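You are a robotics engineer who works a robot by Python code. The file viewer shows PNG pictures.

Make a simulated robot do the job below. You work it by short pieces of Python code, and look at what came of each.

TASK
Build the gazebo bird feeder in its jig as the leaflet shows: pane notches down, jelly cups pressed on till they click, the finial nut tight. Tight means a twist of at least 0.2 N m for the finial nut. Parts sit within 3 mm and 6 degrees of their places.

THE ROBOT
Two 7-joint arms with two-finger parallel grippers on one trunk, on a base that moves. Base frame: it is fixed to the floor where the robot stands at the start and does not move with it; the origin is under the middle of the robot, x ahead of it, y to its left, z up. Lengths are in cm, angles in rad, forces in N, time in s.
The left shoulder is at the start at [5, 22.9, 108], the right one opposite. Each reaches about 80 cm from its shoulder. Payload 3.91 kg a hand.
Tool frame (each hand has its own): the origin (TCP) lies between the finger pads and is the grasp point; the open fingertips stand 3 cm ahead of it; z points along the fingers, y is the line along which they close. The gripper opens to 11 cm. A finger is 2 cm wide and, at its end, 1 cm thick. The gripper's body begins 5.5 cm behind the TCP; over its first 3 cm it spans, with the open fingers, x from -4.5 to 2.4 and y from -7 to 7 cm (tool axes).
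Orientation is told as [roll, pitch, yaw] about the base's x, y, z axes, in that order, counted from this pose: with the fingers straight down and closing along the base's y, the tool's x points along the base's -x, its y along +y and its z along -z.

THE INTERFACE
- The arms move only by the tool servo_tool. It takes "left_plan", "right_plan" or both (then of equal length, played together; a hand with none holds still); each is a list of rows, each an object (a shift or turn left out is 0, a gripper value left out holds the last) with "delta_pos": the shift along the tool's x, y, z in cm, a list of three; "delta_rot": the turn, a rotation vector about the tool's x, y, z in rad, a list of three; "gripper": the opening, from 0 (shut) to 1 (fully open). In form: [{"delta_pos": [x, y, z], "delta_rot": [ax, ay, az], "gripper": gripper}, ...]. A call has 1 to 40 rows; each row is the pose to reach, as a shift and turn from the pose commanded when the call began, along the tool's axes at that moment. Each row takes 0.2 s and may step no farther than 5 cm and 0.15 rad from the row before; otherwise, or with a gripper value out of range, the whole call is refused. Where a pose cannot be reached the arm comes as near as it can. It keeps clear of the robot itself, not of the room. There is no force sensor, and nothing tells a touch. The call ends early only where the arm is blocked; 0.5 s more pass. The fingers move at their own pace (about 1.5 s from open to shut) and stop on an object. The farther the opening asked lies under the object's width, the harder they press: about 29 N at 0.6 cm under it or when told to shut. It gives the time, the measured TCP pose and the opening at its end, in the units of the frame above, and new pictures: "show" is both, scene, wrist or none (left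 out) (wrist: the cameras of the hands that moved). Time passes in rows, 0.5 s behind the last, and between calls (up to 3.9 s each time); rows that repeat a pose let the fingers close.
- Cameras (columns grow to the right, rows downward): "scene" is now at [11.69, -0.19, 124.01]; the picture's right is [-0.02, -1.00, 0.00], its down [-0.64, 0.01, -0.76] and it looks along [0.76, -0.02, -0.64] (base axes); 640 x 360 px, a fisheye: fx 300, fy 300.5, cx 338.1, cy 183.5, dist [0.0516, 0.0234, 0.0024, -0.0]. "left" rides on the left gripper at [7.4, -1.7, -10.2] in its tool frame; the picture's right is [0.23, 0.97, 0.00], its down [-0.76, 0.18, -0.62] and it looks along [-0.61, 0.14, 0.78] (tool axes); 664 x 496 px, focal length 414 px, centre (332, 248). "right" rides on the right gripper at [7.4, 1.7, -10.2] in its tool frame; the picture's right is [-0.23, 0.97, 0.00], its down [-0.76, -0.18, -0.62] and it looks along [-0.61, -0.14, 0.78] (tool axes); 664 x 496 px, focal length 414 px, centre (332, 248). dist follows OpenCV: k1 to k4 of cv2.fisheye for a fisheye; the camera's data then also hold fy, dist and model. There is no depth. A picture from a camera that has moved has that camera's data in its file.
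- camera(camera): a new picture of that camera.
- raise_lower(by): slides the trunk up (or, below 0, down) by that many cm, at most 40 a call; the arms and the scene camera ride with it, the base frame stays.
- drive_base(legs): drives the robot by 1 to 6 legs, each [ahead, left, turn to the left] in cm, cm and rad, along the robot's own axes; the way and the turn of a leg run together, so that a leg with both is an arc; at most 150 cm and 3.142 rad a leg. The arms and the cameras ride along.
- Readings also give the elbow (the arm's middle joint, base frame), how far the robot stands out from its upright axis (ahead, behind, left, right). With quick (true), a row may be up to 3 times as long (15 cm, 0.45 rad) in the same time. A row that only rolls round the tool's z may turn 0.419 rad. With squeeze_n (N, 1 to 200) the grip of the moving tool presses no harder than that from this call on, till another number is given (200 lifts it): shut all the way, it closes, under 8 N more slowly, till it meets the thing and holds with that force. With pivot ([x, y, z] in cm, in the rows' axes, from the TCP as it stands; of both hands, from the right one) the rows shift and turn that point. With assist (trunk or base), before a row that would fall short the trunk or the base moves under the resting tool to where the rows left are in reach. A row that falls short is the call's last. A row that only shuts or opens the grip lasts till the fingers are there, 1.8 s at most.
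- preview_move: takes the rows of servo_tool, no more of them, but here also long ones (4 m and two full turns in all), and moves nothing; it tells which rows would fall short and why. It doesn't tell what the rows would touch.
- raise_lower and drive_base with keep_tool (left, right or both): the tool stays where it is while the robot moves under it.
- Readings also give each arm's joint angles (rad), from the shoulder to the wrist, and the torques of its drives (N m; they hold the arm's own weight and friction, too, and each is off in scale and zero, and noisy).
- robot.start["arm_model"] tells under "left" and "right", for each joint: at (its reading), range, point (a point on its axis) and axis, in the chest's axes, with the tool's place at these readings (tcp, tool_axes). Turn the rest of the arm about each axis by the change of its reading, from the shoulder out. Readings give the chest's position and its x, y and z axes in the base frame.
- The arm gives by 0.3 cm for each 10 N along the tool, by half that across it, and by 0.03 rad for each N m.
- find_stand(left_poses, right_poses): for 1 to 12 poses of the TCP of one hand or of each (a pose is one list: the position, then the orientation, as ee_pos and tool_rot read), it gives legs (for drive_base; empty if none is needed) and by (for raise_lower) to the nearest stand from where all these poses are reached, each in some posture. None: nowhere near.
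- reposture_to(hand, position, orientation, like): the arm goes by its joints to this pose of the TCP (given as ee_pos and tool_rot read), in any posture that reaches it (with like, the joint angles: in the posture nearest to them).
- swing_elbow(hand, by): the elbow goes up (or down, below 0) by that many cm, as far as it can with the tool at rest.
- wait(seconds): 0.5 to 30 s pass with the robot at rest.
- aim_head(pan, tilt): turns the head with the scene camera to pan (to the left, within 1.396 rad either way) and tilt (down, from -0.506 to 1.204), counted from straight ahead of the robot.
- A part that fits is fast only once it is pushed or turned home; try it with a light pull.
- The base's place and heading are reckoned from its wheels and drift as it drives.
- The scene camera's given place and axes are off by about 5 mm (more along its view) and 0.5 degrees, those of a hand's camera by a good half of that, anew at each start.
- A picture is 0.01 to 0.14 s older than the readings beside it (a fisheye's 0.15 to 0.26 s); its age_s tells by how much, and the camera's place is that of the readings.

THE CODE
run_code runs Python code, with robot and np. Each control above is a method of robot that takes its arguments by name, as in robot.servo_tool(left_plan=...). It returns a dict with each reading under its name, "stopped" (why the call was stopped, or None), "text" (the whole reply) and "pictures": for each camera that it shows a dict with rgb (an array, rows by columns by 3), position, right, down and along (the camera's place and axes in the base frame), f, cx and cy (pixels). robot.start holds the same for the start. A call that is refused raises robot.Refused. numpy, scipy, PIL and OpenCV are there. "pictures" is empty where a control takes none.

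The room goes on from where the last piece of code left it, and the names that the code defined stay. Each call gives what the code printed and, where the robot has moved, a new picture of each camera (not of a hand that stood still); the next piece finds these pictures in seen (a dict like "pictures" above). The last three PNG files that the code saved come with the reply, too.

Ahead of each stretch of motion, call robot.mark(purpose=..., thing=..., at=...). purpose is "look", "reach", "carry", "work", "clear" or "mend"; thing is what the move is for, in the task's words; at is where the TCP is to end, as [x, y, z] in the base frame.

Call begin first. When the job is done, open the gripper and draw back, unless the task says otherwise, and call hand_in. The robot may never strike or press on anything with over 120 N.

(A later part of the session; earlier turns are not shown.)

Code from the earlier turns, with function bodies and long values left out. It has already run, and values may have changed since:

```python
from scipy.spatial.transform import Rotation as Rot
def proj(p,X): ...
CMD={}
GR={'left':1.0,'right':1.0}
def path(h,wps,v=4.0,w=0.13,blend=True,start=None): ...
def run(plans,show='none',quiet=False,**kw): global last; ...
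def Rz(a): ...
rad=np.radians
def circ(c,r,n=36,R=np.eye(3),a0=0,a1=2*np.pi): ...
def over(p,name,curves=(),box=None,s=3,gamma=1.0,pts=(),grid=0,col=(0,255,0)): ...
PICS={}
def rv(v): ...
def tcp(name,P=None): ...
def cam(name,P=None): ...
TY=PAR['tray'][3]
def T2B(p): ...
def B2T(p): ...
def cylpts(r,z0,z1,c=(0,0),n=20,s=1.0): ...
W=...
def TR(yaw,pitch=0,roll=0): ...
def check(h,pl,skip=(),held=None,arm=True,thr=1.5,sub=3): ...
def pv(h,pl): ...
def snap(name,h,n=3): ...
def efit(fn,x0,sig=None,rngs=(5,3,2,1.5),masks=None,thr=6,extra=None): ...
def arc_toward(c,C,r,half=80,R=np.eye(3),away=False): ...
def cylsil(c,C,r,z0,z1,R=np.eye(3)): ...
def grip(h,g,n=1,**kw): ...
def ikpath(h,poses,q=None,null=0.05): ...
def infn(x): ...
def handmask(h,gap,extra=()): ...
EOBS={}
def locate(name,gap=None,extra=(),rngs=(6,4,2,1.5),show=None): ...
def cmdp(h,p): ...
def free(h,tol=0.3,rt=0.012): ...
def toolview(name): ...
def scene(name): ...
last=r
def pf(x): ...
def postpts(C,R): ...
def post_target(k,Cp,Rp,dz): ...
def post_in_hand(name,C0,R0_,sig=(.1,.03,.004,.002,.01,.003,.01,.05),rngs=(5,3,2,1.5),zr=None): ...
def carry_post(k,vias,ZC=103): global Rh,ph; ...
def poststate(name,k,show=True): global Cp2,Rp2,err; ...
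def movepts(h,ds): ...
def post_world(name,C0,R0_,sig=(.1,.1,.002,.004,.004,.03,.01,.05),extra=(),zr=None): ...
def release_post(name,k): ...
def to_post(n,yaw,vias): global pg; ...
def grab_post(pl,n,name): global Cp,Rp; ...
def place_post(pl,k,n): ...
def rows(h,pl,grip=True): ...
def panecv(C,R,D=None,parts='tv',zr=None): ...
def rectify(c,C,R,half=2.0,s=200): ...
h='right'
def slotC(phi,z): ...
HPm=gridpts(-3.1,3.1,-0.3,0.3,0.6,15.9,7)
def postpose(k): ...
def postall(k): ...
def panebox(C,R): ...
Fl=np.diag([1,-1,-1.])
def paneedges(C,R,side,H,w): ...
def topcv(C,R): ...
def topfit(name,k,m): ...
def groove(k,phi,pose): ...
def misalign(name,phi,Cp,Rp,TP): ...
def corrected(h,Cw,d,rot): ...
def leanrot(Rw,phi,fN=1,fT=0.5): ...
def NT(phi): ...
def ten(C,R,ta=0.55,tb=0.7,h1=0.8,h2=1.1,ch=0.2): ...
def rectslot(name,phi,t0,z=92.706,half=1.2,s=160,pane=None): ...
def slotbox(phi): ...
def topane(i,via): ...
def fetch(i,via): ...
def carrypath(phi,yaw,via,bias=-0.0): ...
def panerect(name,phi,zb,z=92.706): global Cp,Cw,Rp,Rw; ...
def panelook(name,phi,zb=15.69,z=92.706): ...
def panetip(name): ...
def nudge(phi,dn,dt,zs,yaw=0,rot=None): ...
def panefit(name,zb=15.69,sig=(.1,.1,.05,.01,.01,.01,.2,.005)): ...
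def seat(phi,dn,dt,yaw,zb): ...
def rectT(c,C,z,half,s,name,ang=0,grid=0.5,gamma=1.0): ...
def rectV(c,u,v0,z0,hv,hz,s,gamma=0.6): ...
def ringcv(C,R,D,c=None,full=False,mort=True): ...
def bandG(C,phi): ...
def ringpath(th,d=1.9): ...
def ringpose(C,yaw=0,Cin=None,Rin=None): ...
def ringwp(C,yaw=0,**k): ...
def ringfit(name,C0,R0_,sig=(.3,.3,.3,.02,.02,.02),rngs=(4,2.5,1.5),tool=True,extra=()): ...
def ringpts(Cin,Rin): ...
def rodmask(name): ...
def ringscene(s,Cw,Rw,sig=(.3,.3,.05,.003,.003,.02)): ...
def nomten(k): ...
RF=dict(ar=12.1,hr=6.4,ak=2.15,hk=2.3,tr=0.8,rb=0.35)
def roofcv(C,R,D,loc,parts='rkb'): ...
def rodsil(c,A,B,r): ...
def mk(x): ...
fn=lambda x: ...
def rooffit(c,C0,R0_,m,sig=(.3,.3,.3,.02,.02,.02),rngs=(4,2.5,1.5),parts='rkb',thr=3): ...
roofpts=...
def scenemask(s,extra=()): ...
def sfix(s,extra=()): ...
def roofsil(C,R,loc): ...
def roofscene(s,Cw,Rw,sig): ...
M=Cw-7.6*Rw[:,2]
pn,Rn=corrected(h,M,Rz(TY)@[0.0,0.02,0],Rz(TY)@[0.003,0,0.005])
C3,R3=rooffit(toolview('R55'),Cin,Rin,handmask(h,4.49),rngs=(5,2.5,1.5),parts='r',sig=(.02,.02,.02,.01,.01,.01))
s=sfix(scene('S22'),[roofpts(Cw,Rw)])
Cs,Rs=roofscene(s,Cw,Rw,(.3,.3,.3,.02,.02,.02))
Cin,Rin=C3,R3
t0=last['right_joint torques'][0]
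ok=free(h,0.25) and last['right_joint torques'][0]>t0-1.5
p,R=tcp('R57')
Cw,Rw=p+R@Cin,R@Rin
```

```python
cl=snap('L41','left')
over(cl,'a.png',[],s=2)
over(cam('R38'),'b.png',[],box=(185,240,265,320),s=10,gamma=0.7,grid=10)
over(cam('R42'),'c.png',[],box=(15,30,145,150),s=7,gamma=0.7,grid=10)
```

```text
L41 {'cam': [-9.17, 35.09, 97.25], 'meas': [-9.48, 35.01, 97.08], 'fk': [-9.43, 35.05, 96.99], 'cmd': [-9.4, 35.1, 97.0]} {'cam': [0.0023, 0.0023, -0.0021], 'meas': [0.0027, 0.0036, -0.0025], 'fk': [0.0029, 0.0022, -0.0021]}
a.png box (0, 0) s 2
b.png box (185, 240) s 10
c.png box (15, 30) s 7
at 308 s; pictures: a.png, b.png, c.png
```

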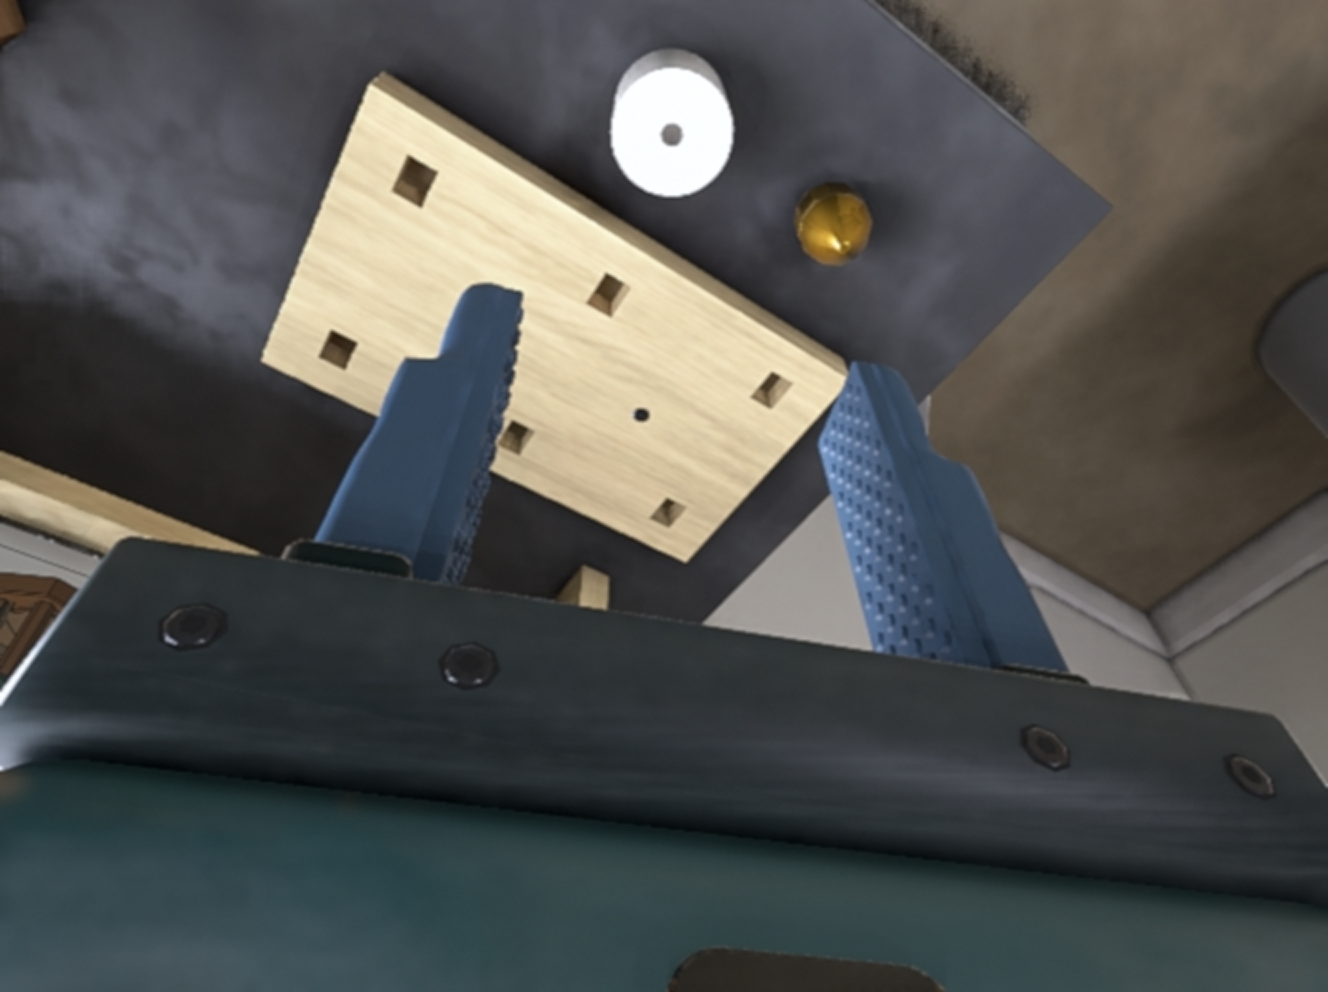

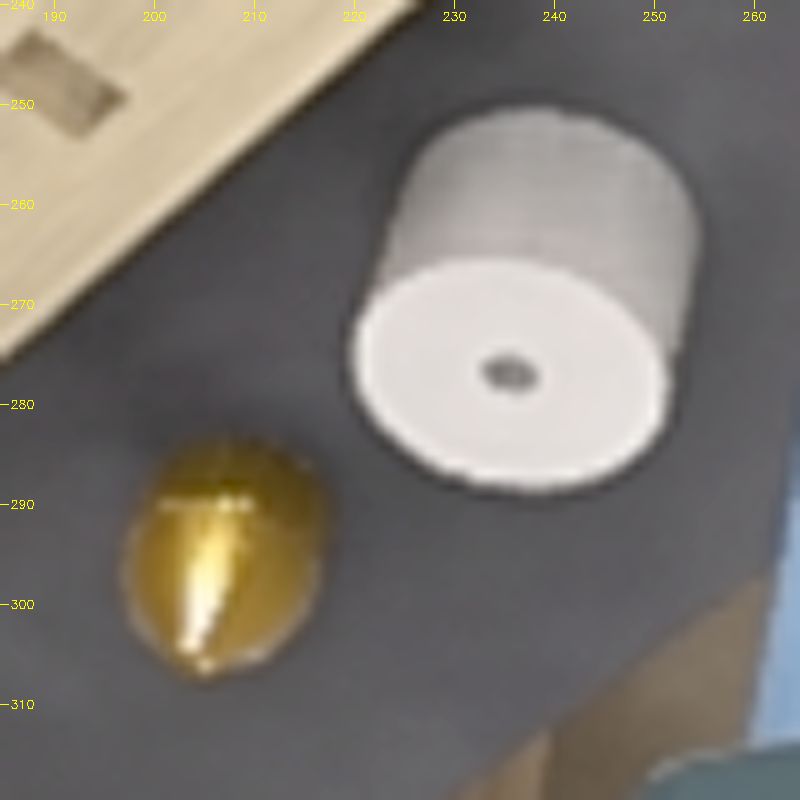

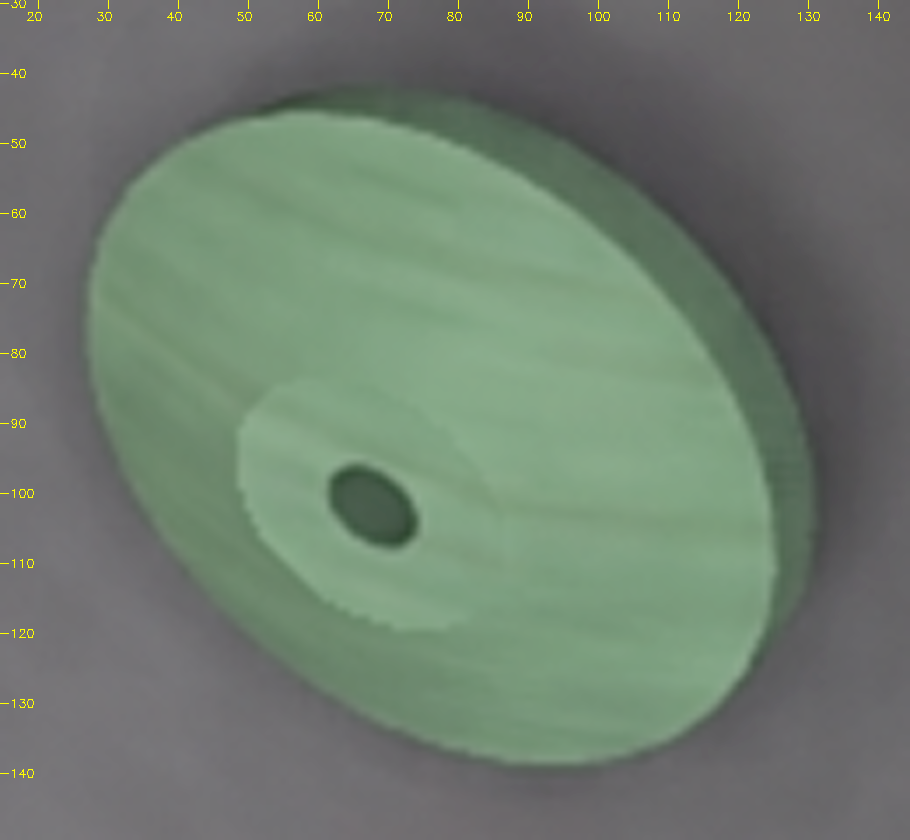

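```python
def cupcv(c,C,R,r,H,rb=0.39):
    """origin top centre"""
    return [circ(C,r,36,R),circ(C,rb,18,R),arc_toward(c,C-R[:,2]*H,r,70,R)]+cylsil(c,C,r,-H*.85,-H*.15,R)
names=['L41','R37','R38','R30','R31','R32'];cams=[cam(n) for n in names]
fn=lambda x:[(c_,cupcv(c_,T2B(x[:3]),np.eye(3),x[3],x[4],x[5])) for c_ in cams]
x=efit(fn,[-9.35,35.1,78.8,2.0,2.85,0.38],[.3,.3,.2,.1,.2,.05],(3,2,1.5),None,thr=4);print('cupola',x.round(3),efit.sd.round(3));CU=x.copy()
fn1=lambda y:[(cams[0],cupcv(cams[0],T2B([y[0],y[1],x[2]]),np.eye(3),x[3],x[4],x[5]))];y=efit(fn1,x[:2],[.3,.3],(3,2,1.5),None);print('L41 only',y);CUL=y
def capcv(c,C,R,r,h1,H,rt,rb=0.39):
    """origin top centre; h1 rim height, H total"""
    B=C-R[:,2]*H
    return [circ(B+R[:,2]*h1,r,48,R),circ(C,rb,18,R),arc_toward(c,C,rt,70,R,away=True),arc_toward(c,B,r,60,R)]
locate('R42',extra=[HPm]);EOBS.pop('R42')
names=['R42','R33','R40','R41','R30','R23','R24'];cams=[cam(n) for n in names]
fn=lambda x:[(c_,capcv(c_,T2B(x[:3]),np.eye(3),*x[3:])) for c_ in cams]
x=efit(fn,[-9.48,20.75,78.1,3.1,0.8,2.15,1.2,0.39],[.3,.3,.2,.1,.2,.2,.2,.05],(4,2,1.5),None,thr=3);print('cap',x.round(3),efit.sd.round(3));CA=x.copy()
over(cams[0],'c.png',fn(x)[0][1],box=(15,30,145,150),s=7,gamma=0.7)
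over(cam('L41'),'a.png',fn1(y)[0][1],box=(290,10,450,150),s=7,gamma=0.7,grid=10)
print([ (n,np.ravel(proj(cam(n),T2B([-9.65,42.2,77.5]))).round(0).tolist(),round(np.linalg.norm(cam(n)['position']-T2B([-9.65,42.2,77.5])))) for n in PICS if PICS[n]['cam']=='left' and (T2B([-9.65,42.2,77.5])-cam(n)['position'])@cam(n)['along']>3 and 0<np.ravel(proj(cam(n),T2B([-9.65,42.2,77.5])))[0]<664 and 0<np.ravel(proj(cam(n),T2B([-9.65,42.2,77.5])))[1]<330])
```

```text
efit n 528 inl 0.98 med 0.16
cupola [-9.567 35.038 79.055  2.015  2.987  0.346] [0.004 0.005 0.01  0.003 0.018 0.008]
efit n 158 inl 0.97 med 0.11
L41 only [-9.561 35.041]
efit n 66 inl 0.98 med 0.11
R42 e [-0.018  0.025 -0.018 -0.     0.    -0.   ] sd [0.091 0.071 0.093] tcp [-3.29  5.6  93.41] off cmd [-0.07  0.01  0.15] [-0.001 -0.002  0.003]
efit n 1117 inl 0.98 med 0.13
cap [-9.584 20.747 78.178  2.899  0.972  2.188  1.098  0.356] [0.005 0.006 0.013 0.002 0.01  0.014 0.008 0.006]
c.png box (15, 30) s 7
a.png box (290, 10) s 7
[('L0', [553.0, 244.0], 53), ('L3', [593.0, 160.0], 26), ('L23', [449.0, 187.0], 39), ('L24', [449.0, 187.0], 39), ('L25', [465.0, 228.0], 34), ('L30', [576.0, 203.0], 36), ('L32', [454.0, 135.0], 30), ('L34', [417.0, 257.0], 35), ('L36', [440.0, 5.0], 27), ('L38', [500.0, 197.0], 33), ('L40', [417.0, 114.0], 33), ('L41', [416.0, 115.0], 33)]
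at 308 s; pictures: c.png, a.png
```

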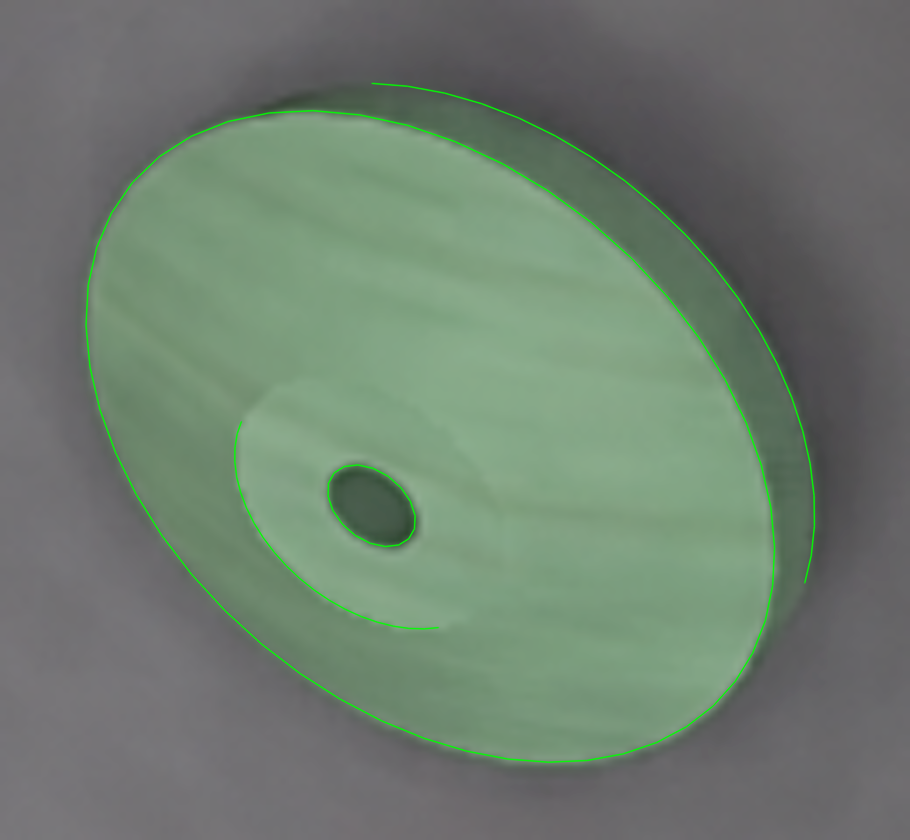

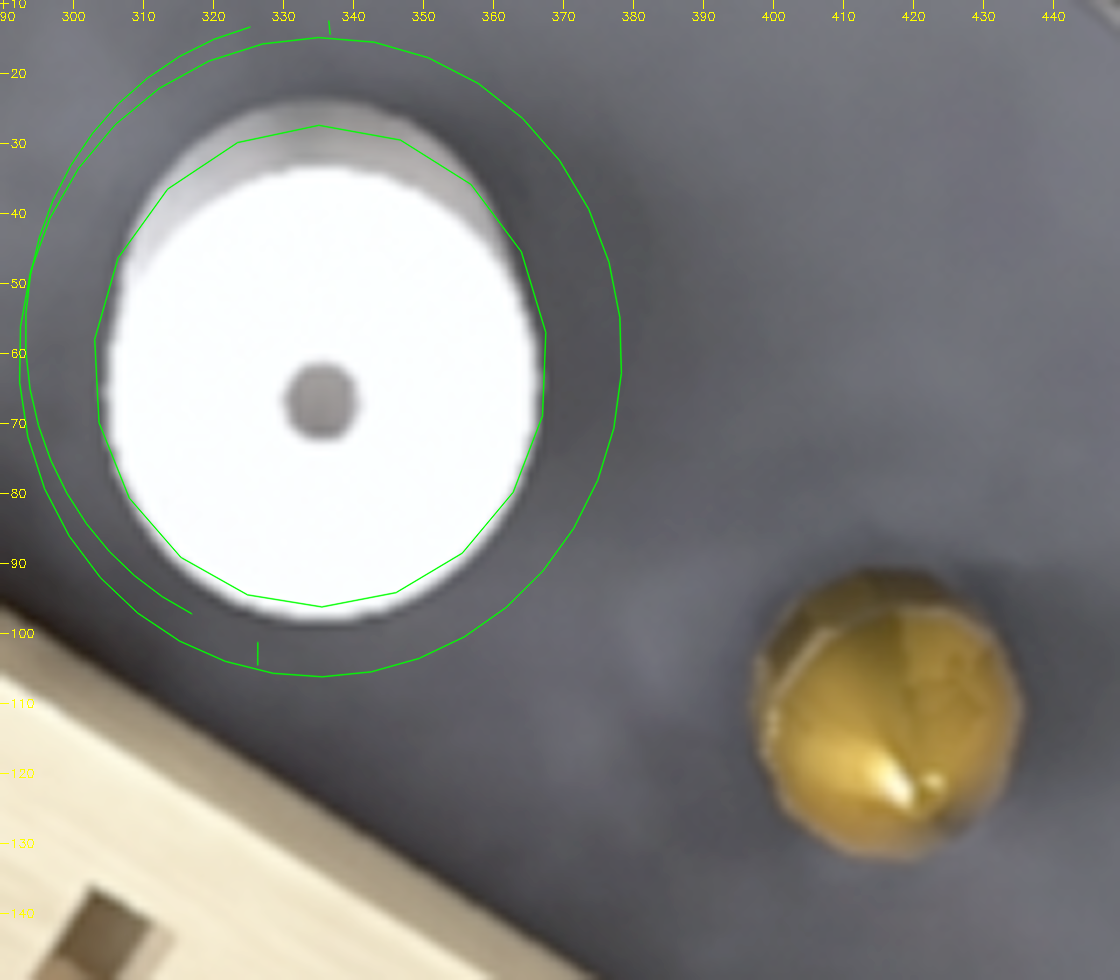

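```python
W['roofset']=('c',0,0,14,93.8,94.8);W['roof2']=('c',0,0,10,94,96.6);W['roof3']=('c',0,0,6,94,98.2);W['knob']=('c',0,0,2.6,94,100.7)
W['cupola']=('c',-9.565,35.04,2.0,75,79.05);W['cap']=('c',-9.58,20.75,2.9,75,78.2)
p,R=CMD['right'];GR['right']=0.54
plr=path('right',[dict(p=p-R[:,2]*3.0,v=1.3),dict(p=T2B([0,-9,107.8]),R=TR(-90,48),v=2.6),dict(p=T2B([0,-19,110.6]),R=TR(-90,80),v=2.6)])
check('right',plr,thr=2.5);pv('right',plr);GR['right']=0.
h='left';Rg=TR(20);pg=cmdp(h,T2B([-9.565,35.04,79.55]))
pll=path(h,[dict(p=pg+[0,0,4.2],v=2.6),dict(p=pg,v=1.0)]);check(h,pll,thr=2.5);print(len(pll),len(plr))
pc=path(h,[dict(p=pg+[0,0,3],v=1.3),dict(p=T2B([-8,29,100]),R=TR(12),v=3.8),dict(p=T2B([-4,15,111.5]),R=TR(0),v=3.8),dict(p=T2B([-0.6,2.2,112.8]),R=TR(-10),v=3.2),dict(p=T2B([0,0,111.4]),v=1.4)],start=(pg,Rg))
print(ikpath(h,pll+pc,null=0.02));pv(h,pll+pc)
```

```text
right 11 rows; near: [(('fing', 'knob'), (0.35, 1)), (('fing', 'roof3'), (0.51, 0)), (('body', 'rod'), (1.9, 0)), (('fing', 'roof2'), (2.11, 0))] joint margin 0.61 [ 0.92  1.17 -0.99  1.75 -0.44  1.07 -1.46]
every row is in reach
left 11 rows; near: [(('fing', 'table'), (0.52, 10)), (('fing', 'cupola'), (1.0, 10)), (('fing', 'nut'), (1.14, 10)), (('fing', 'prack'), (2.2, 10))] joint margin 0.36 [ 0.97  1.23 -1.64  1.89 -2.    1.05 -2.01]
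11 11
('err 0.00 marg 0.26', array([ 1.83,  0.24, -1.61,  1.56, -1.32,  1.6 , -2.  ]))
every row is in reach
at 308 s; pictures: scene
```

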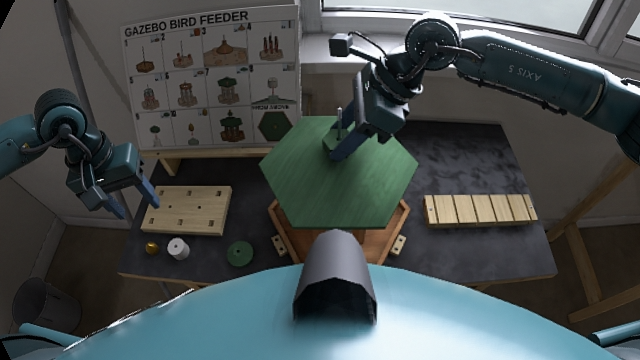

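```python
p,R=CMD['right']
robot.mark(purpose='clear',thing='roof',at=plr[-1][0].round(1).tolist())
run({'right':[(p,R,0.54)]},quiet=True)
robot.mark(purpose='reach',thing='cupola',at=pg.round(1).tolist())
run({'right':plr,'left':pll})
if free('left'):
    grip('left',0.0)
    c=snap('L42','left');ct=toolview('L42')
    def cupfit(ct,C0,R0_,m,rngs=(10,6,3,1.5),sig=(.2,.2,.1,.02,.02)):
        mk=lambda x:(C0+x[:3],R0_@rv([x[3],x[4],0]));fn=lambda x:[(ct,cupcv(ct,*mk(x),2.005,3.0,0.35))]
        x=efit(fn,np.zeros(5),sig,rngs,[m],thr=4);cupfit.cv=fn(x)[0][1];print('cupola',mk(x)[0].round(3),x[3:].round(4),efit.sd.round(3));return mk(x)
    Cin,Rin=cupfit(ct,np.array([0,0,0.55]),Fl,handmask('left',last['left_finger_gap']))
    over(ct,'a.png',cupfit.cv,box=(200,60,480,340),s=4)
    cr=snap('R58','right');over(cr,'b.png',rodsil(cr,T2B([0.02,0.02,100.7]),T2B([0.02,0.02,106.7]),0.29),s=2)
```

```text
t 311.5 stopped: None chest [26.42, -9.57, 121.06]
  right [ 71.84 -23.72 110.72] [ 0.006  1.398 -1.456] gap 6.0 err [-0.07 -0.    0.12] [ 0.002 -0.001 -0.002]
     q [0.955, 1.187, -1.028, 1.758, -0.421, 1.068, -1.471] tau [10.84, 2.86, 4.58, -0.23, 1.35, -0.19, -0.11]
  left [56.55 28.97 79.67] [0.004 0.002 0.457] gap 6.05 err [0.15 0.09 0.2 ] [ 0.003  0.004 -0.003]
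     q [1.038, 1.234, -1.716, 1.897, -1.991, 1.037, -2.004] tau [4.86, 2.53, 6.11, 1.13, -0.22, 0.03, 0.29]
free [ 0.06 -0.01  0.06] 0.0058
t 312.2 stopped: None chest [26.43, -9.57, 121.06]
  left [56.55 28.98 79.65] [0.004 0.002 0.457] gap 3.83 err [0.15 0.1  0.18] [ 0.003  0.004 -0.003]
     q [1.038, 1.234, -1.716, 1.897, -1.991, 1.037, -2.004] tau [4.85, 2.28, 6.18, 0.98, -0.15, 0.09, 0.3]
L42 {'cam': [-9.42, 35.12, 79.64], 'meas': [-9.46, 35.07, 79.65], 'fk': [-9.54, 34.99, 79.54], 'cmd': [-9.61, 34.99, 79.47]} {'cam': [0.004, 0.0031, -0.0014], 'meas': [0.0027, 0.0036, -0.0025], 'fk': [0.0027, 0.005, -0.0015]}
efit n 197 inl 0.98 med 0.09
cupola [0.014 0.026 0.635] [0.002 0.003] [0.006 0.004 0.01  0.002 0.001]
a.png box (200, 60) s 4
R58 {'cam': [-0.07, -18.98, 110.73], 'meas': [-0.05, -18.96, 110.71], 'fk': [0.01, -19.05, 110.72], 'cmd': [0.0, -19.0, 110.6]} {'cam': [0.0017, -0.0011, 0.0018], 'meas': [0.0008, -0.0008, 0.0024], 'fk': [0.0022, -0.0013, 0.0029]}
b.png box (0, 0) s 2
at 312 s; pictures: scene, right, left, a.png, b.png
```

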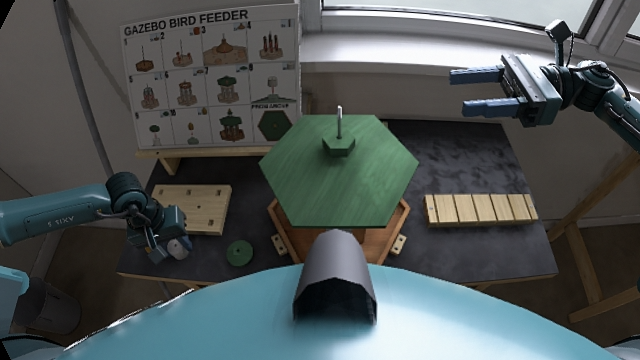

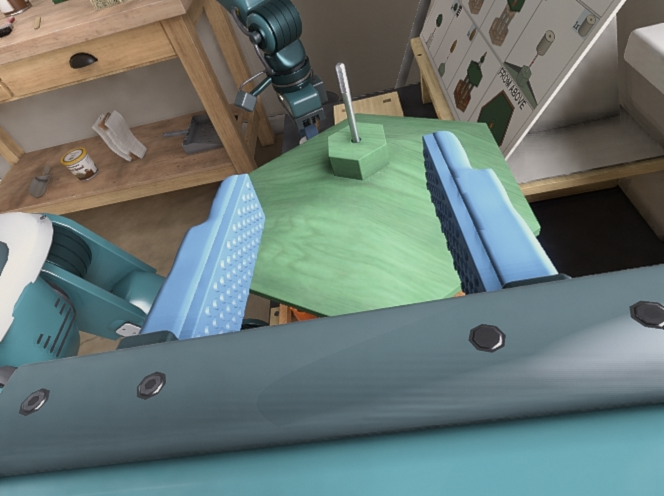

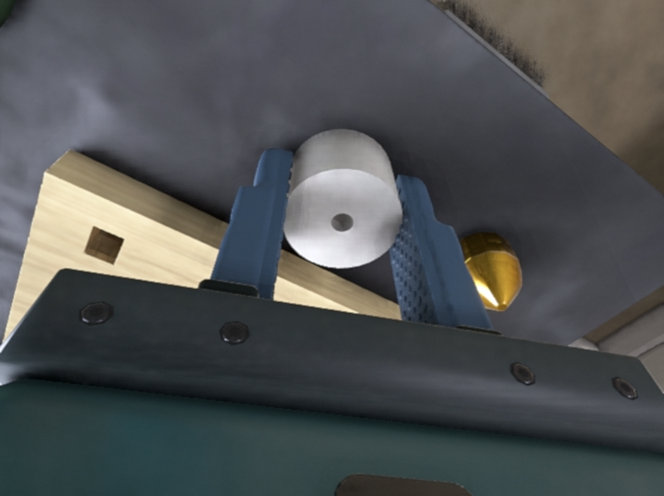

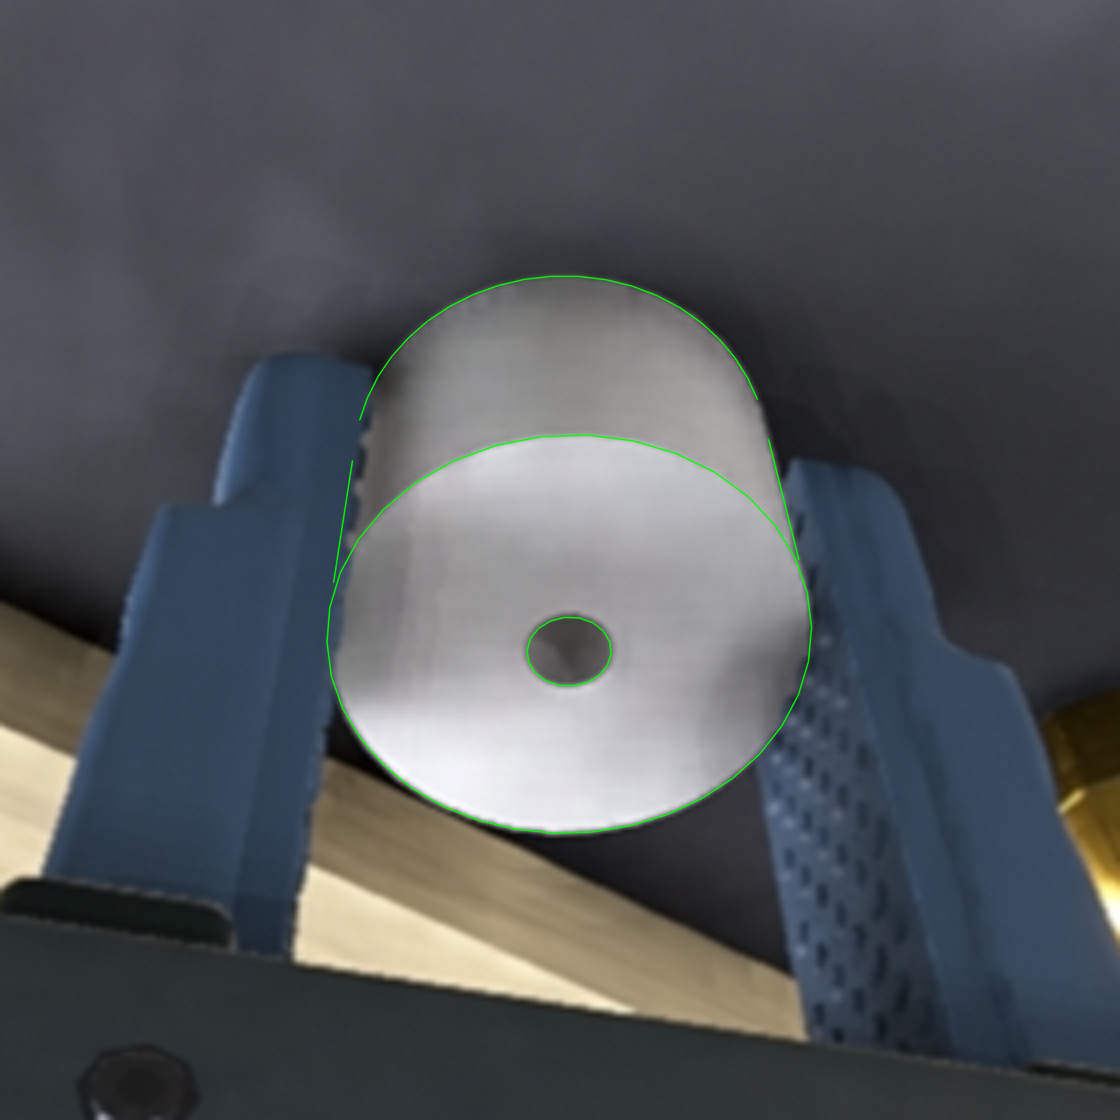

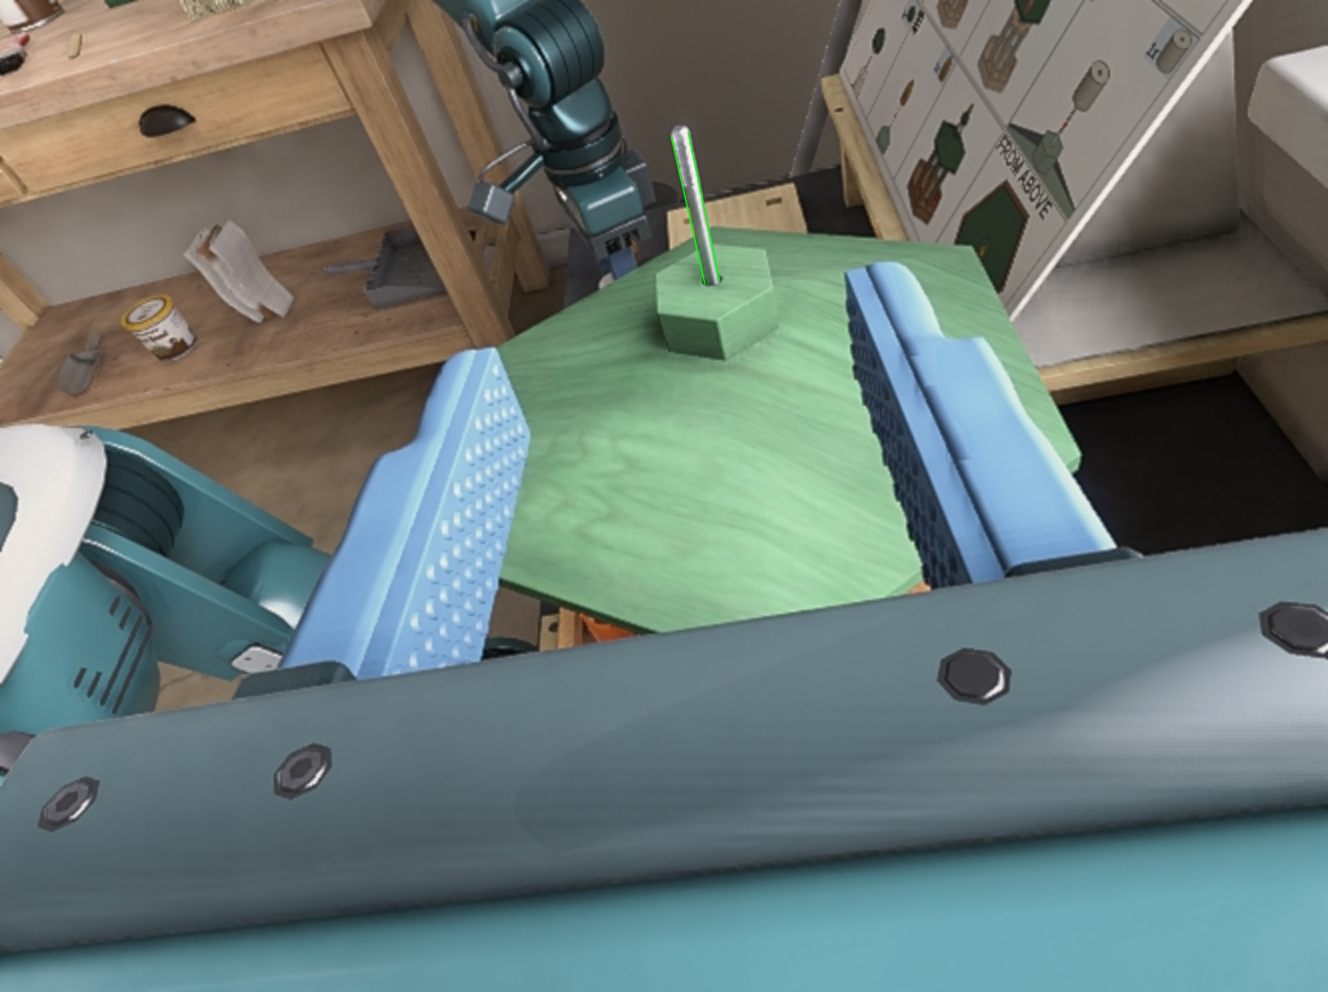

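```python
h='left';W.pop('cupola')
HC=cylpts(2.0,0.6,3.65)
p0=CMD[h][0];Rh=TR(-10)
ph=cmdp(h,T2B([0.02,0.02,107.7])-Rh@(Cin+[0,0,3.0]))
pl=path(h,[dict(p=p0+[0,0,3],v=1.3),dict(p=T2B([-8,29,100]),R=TR(12),v=3.8),dict(p=T2B([-4,15,111.5]),R=TR(0),v=3.8),dict(p=T2B([-0.6,2.2,112.6]),R=Rh,v=3.2),dict(p=ph,v=1.4)])
check(h,pl,held=HC,thr=3)
robot.mark(purpose='carry',thing='cupola',at=(ph-[0,0,7]).round(1).tolist())
run({h:pl});free(h)
c=snap('L43',h);ct=toolview('L43')
Cin,Rin=cupfit(ct,Cin,Rin,handmask('left',last['left_finger_gap']),rngs=(4,2,1.5))
p,R=tcp('L43');Cw,Rw=p+R@Cin,R@Rin;print('mouth',B2T(Cw-3*Rw[:,2]),Rw[:,2])
KN=(T2B([0.0,0.02,100.68]),Rz(TY))
rodA,rodB=T2B([0.02,0.02,100.7]),T2B([0.02,0.025,106.75])
over(c,'a.png',roofcv(*KN,RF,(c['position']-KN[0])@KN[1],'rk')+rodsil(c,rodA,rodB,0.29),box=(220,20,460,280),s=4)
cr=snap('R59','right');over(cr,'b.png',rodsil(cr,rodA,rodB,0.29)+cupcv(cr,Cw,Rw,2.0,3.0),box=(280,0,400,170),s=7)
s=sfix(scene('S23'),[roofpts(*KN)]);over(s,'c.png',rodsil(s,rodA,rodB,0.29)+cupcv(s,Cw,Rw,2.0,3.0),box=(300,50,380,160),s=10,gamma=0.7)
```

```text
left 20 rows; near: [(('held', 'table'), (0.08, 0)), (('fing', 'table'), (0.73, 0)), (('held', 'rod'), (1.5, 18)), (('fing', 'rod'), (2.05, 18)), (('fing', 'nut'), (2.09, 0)), (('held', 'prack'), (2.52, 1)), (('fing', 'prack'), (2.58, 1))] joint margin 0.27 [ 1.84  0.24 -1.62  1.57 -1.31  1.59 -1.99]
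t 316.8 stopped: None chest [26.43, -9.58, 121.09]
  left [ 69.88  -5.05 111.29] [-0.002  0.002 -0.065] gap 3.83 err [ 0.08 -0.16  0.04] [-0.002  0.002 -0.001]
     q [1.707, 0.23, -1.449, 1.56, -1.435, 1.724, -1.972] tau [9.18, -1.38, 7.72, -1.05, -0.13, 0.06, 0.34]
free [ 0.05 -0.19 -0.03] 0.0034
L43 {'cam': [0.1, -0.02, 111.29], 'meas': [0.04, -0.22, 111.29], 'fk': [0.08, -0.19, 111.32], 'cmd': [-0.02, -0.06, 111.25]} {'cam': [-0.0022, 0.0037, 0.0005], 'meas': [-0.0019, 0.0021, -0.0009], 'fk': [-0.0009, 0.0031, -0.0008]}
efit n 197 inl 1.00 med 0.13
cupola [0.009 0.025 0.641] [-0.     0.004] [0.006 0.004 0.01  0.002 0.001]
mouth [  0.077  -0.131 107.66 ] [-0.004  0.004  1.   ]
a.png box (220, 20) s 4
R59 {'cam': [-0.09, -18.96, 110.71], 'meas': [-0.05, -18.95, 110.68], 'fk': [0.03, -19.06, 110.71], 'cmd': [0.0, -19.0, 110.6]} {'cam': [0.0016, -0.0012, 0.0018], 'meas': [0.0008, -0.0008, 0.0034], 'fk': [0.0024, -0.0016, 0.0011]}
b.png box (280, 0) s 7
efit n 110 inl 0.99 med 0.16
scene fix [-0.043 -0.022 -0.22   0.    -0.    -0.   ]
c.png box (300, 50) s 10
at 317 s; pictures: scene, left, a.png, b.png, c.png
```

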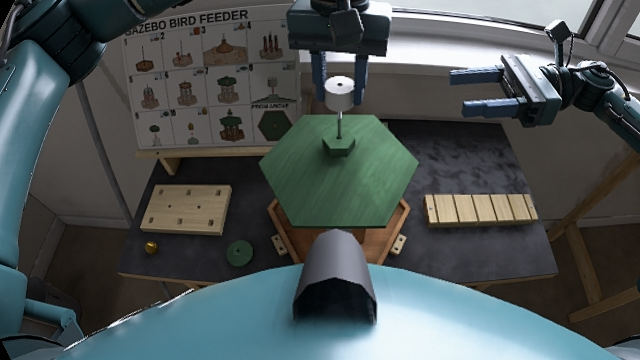

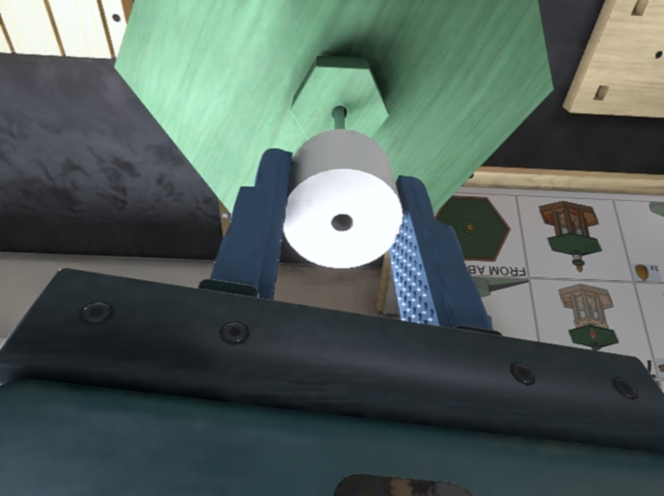

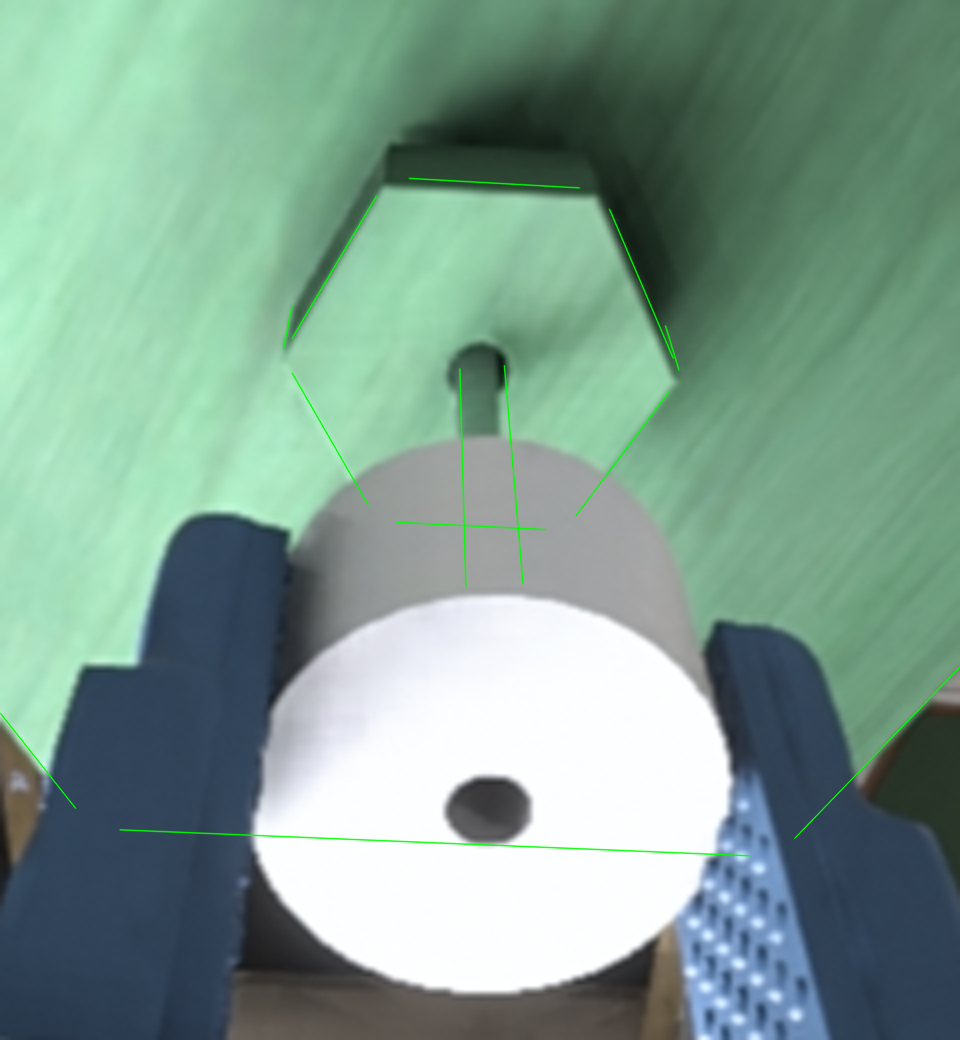

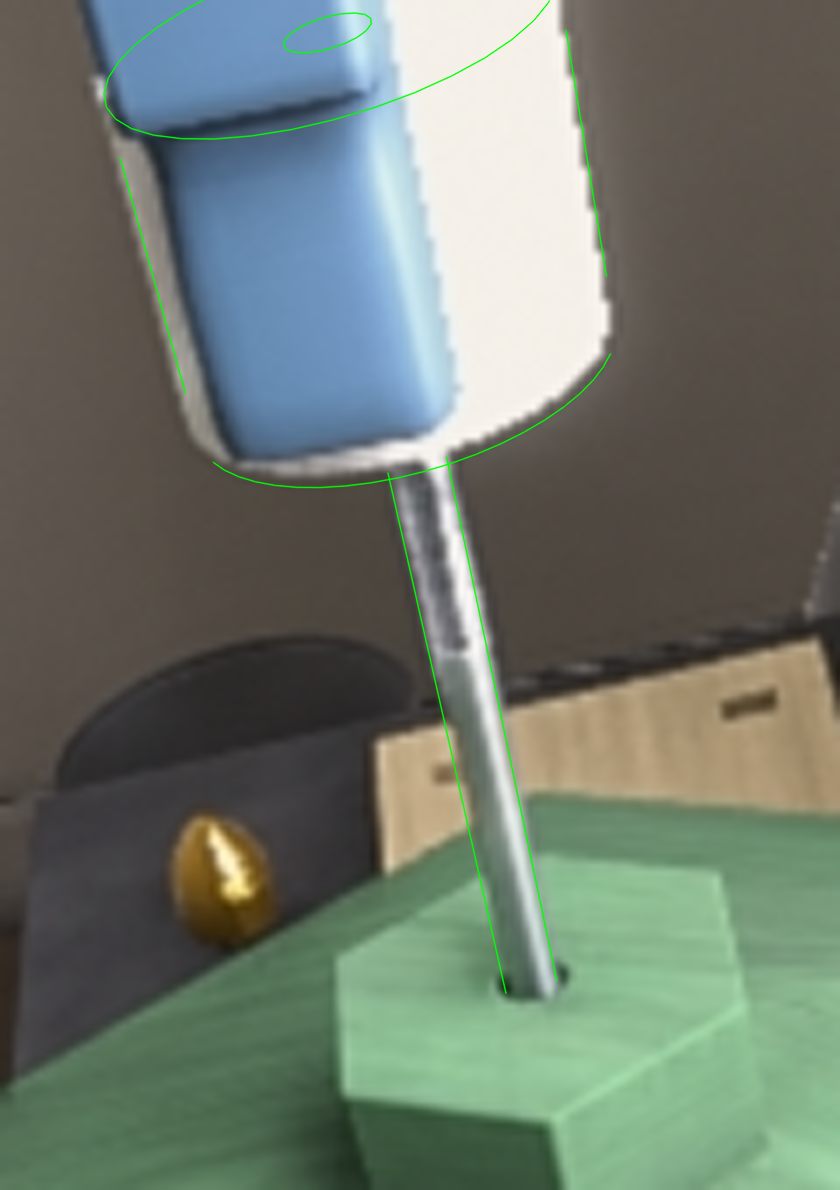

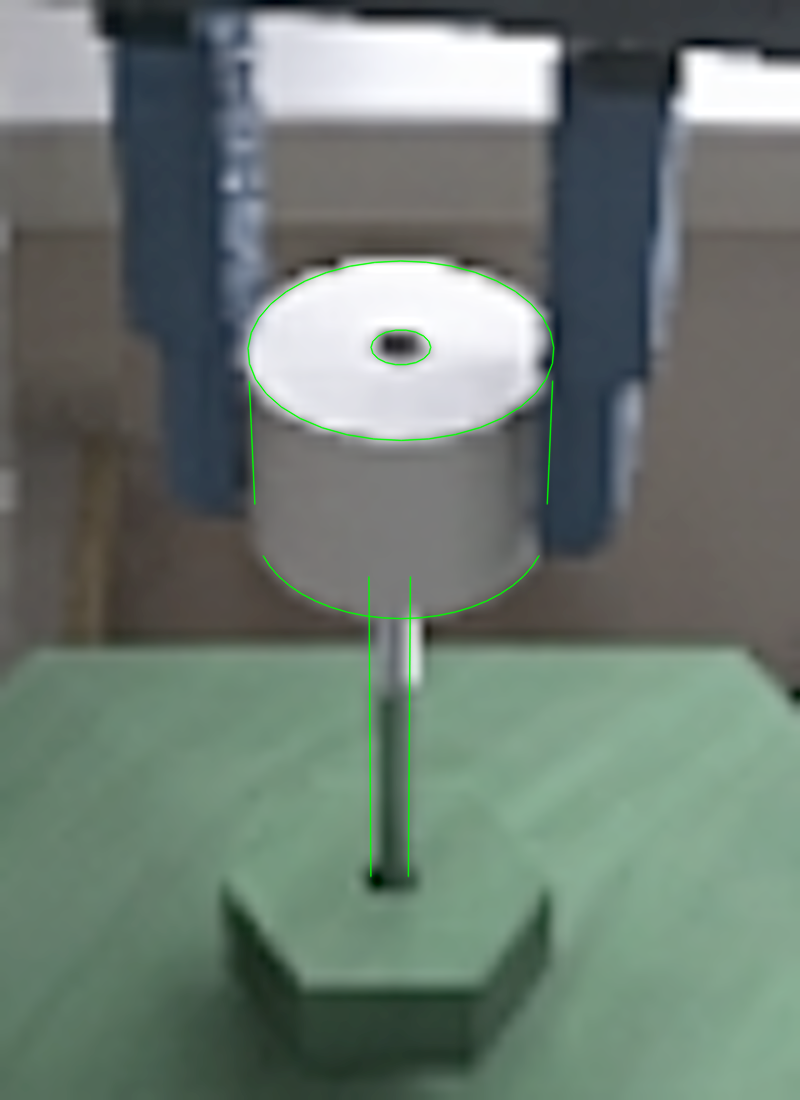

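```python
M=Cw-3*Rw[:,2]
pn,Rn=corrected(h,M,Rz(TY)@[0.0,0.055,0],np.cross(Rw[:,2],[0,0,1])*0.7)
t0=last['left_joint torques'][0]
run({h:[(pn+[0,0,-z],Rn,0.) for z in(0.35,0.65,0.9,1.1,1.3)]})
ok=free(h,0.28) and last['left_joint torques'][0]>t0-1.3
if ok:
    run({h:[(pn+[0,0,-z],Rn,0.) for z in(1.7,2.2,2.8,3.5,4.3,5.1,5.8,6.3,6.65,6.95,7.2)]});free(h)
c=snap('L44',h);ct=toolview('L44')
C2,R2=cupfit(ct,Cin,Rin,handmask('left',last['left_finger_gap']),rngs=(4,2,1.5))
p,R=tcp('L44');Cw,Rw=p+R@C2,R@R2;print('bottom',B2T(Cw-3*Rw[:,2]),Rw[:,2])
cr=snap('R60','right');over(cr,'b.png',[],box=(280,0,420,190),s=6)
over(ct,'a.png',[],box=(220,60,460,300),s=4)
```

```text
t 318.1 stopped: None chest [26.43, -9.57, 121.09]
  left [ 69.87  -4.82 109.88] [ 0.006  0.007 -0.064] gap 3.83 err [ 0.07  0.03 -0.08] [0.004 0.004 0.   ]
     q [1.688, 0.232, -1.466, 1.569, -1.454, 1.71, -1.969] tau [9.28, -0.82, 7.69, -0.99, -0.2, 0.0, 0.3]
free [ 0.05 -0.07 -0.08] 0.0047
t 320.5 stopped: None chest [26.38, -9.57, 121.11]
  left [ 70.    -4.85 104.27] [ 0.005  0.006 -0.064] gap 3.83 err [ 0.2  -0.    0.21] [0.003 0.003 0.   ]
     q [1.595, 0.244, -1.532, 1.602, -1.545, 1.621, -1.962] tau [7.67, -2.02, 6.05, -0.7, -0.17, -0.1, 0.36]
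free [ 0.1  -0.08  0.15] 0.0031
L44 {'cam': [0.09, 0.06, 104.3], 'meas': [0.18, -0.04, 104.27], 'fk': [0.08, -0.07, 104.31], 'cmd': [-0.01, -0.01, 104.06]} {'cam': [0.0027, -0.0009, 0.0011], 'meas': [0.0027, 0.0031, 0.0001], 'fk': [0.0029, -0.0001, -0.001]}
efit n 191 inl 0.94 med 0.12
cupola [0.011 0.026 0.642] [-0.002 -0.005] [0.006 0.004 0.011 0.002 0.001]
bottom [  0.106   0.035 100.653] [ 0.002 -0.005  1.   ]
R60 {'cam': [-0.05, -19.03, 110.67], 'meas': [-0.09, -18.93, 110.71], 'fk': [-0.01, -19.04, 110.76], 'cmd': [0.0, -19.0, 110.6]} {'cam': [0.0014, -0.0007, 0.0023], 'meas': [0.0009, -0.0015, 0.0015], 'fk': [0.0023, -0.0021, 0.0012]}
b.png box (280, 0) s 6
a.png box (220, 60) s 4
at 321 s; pictures: scene, left, b.png, a.png
```

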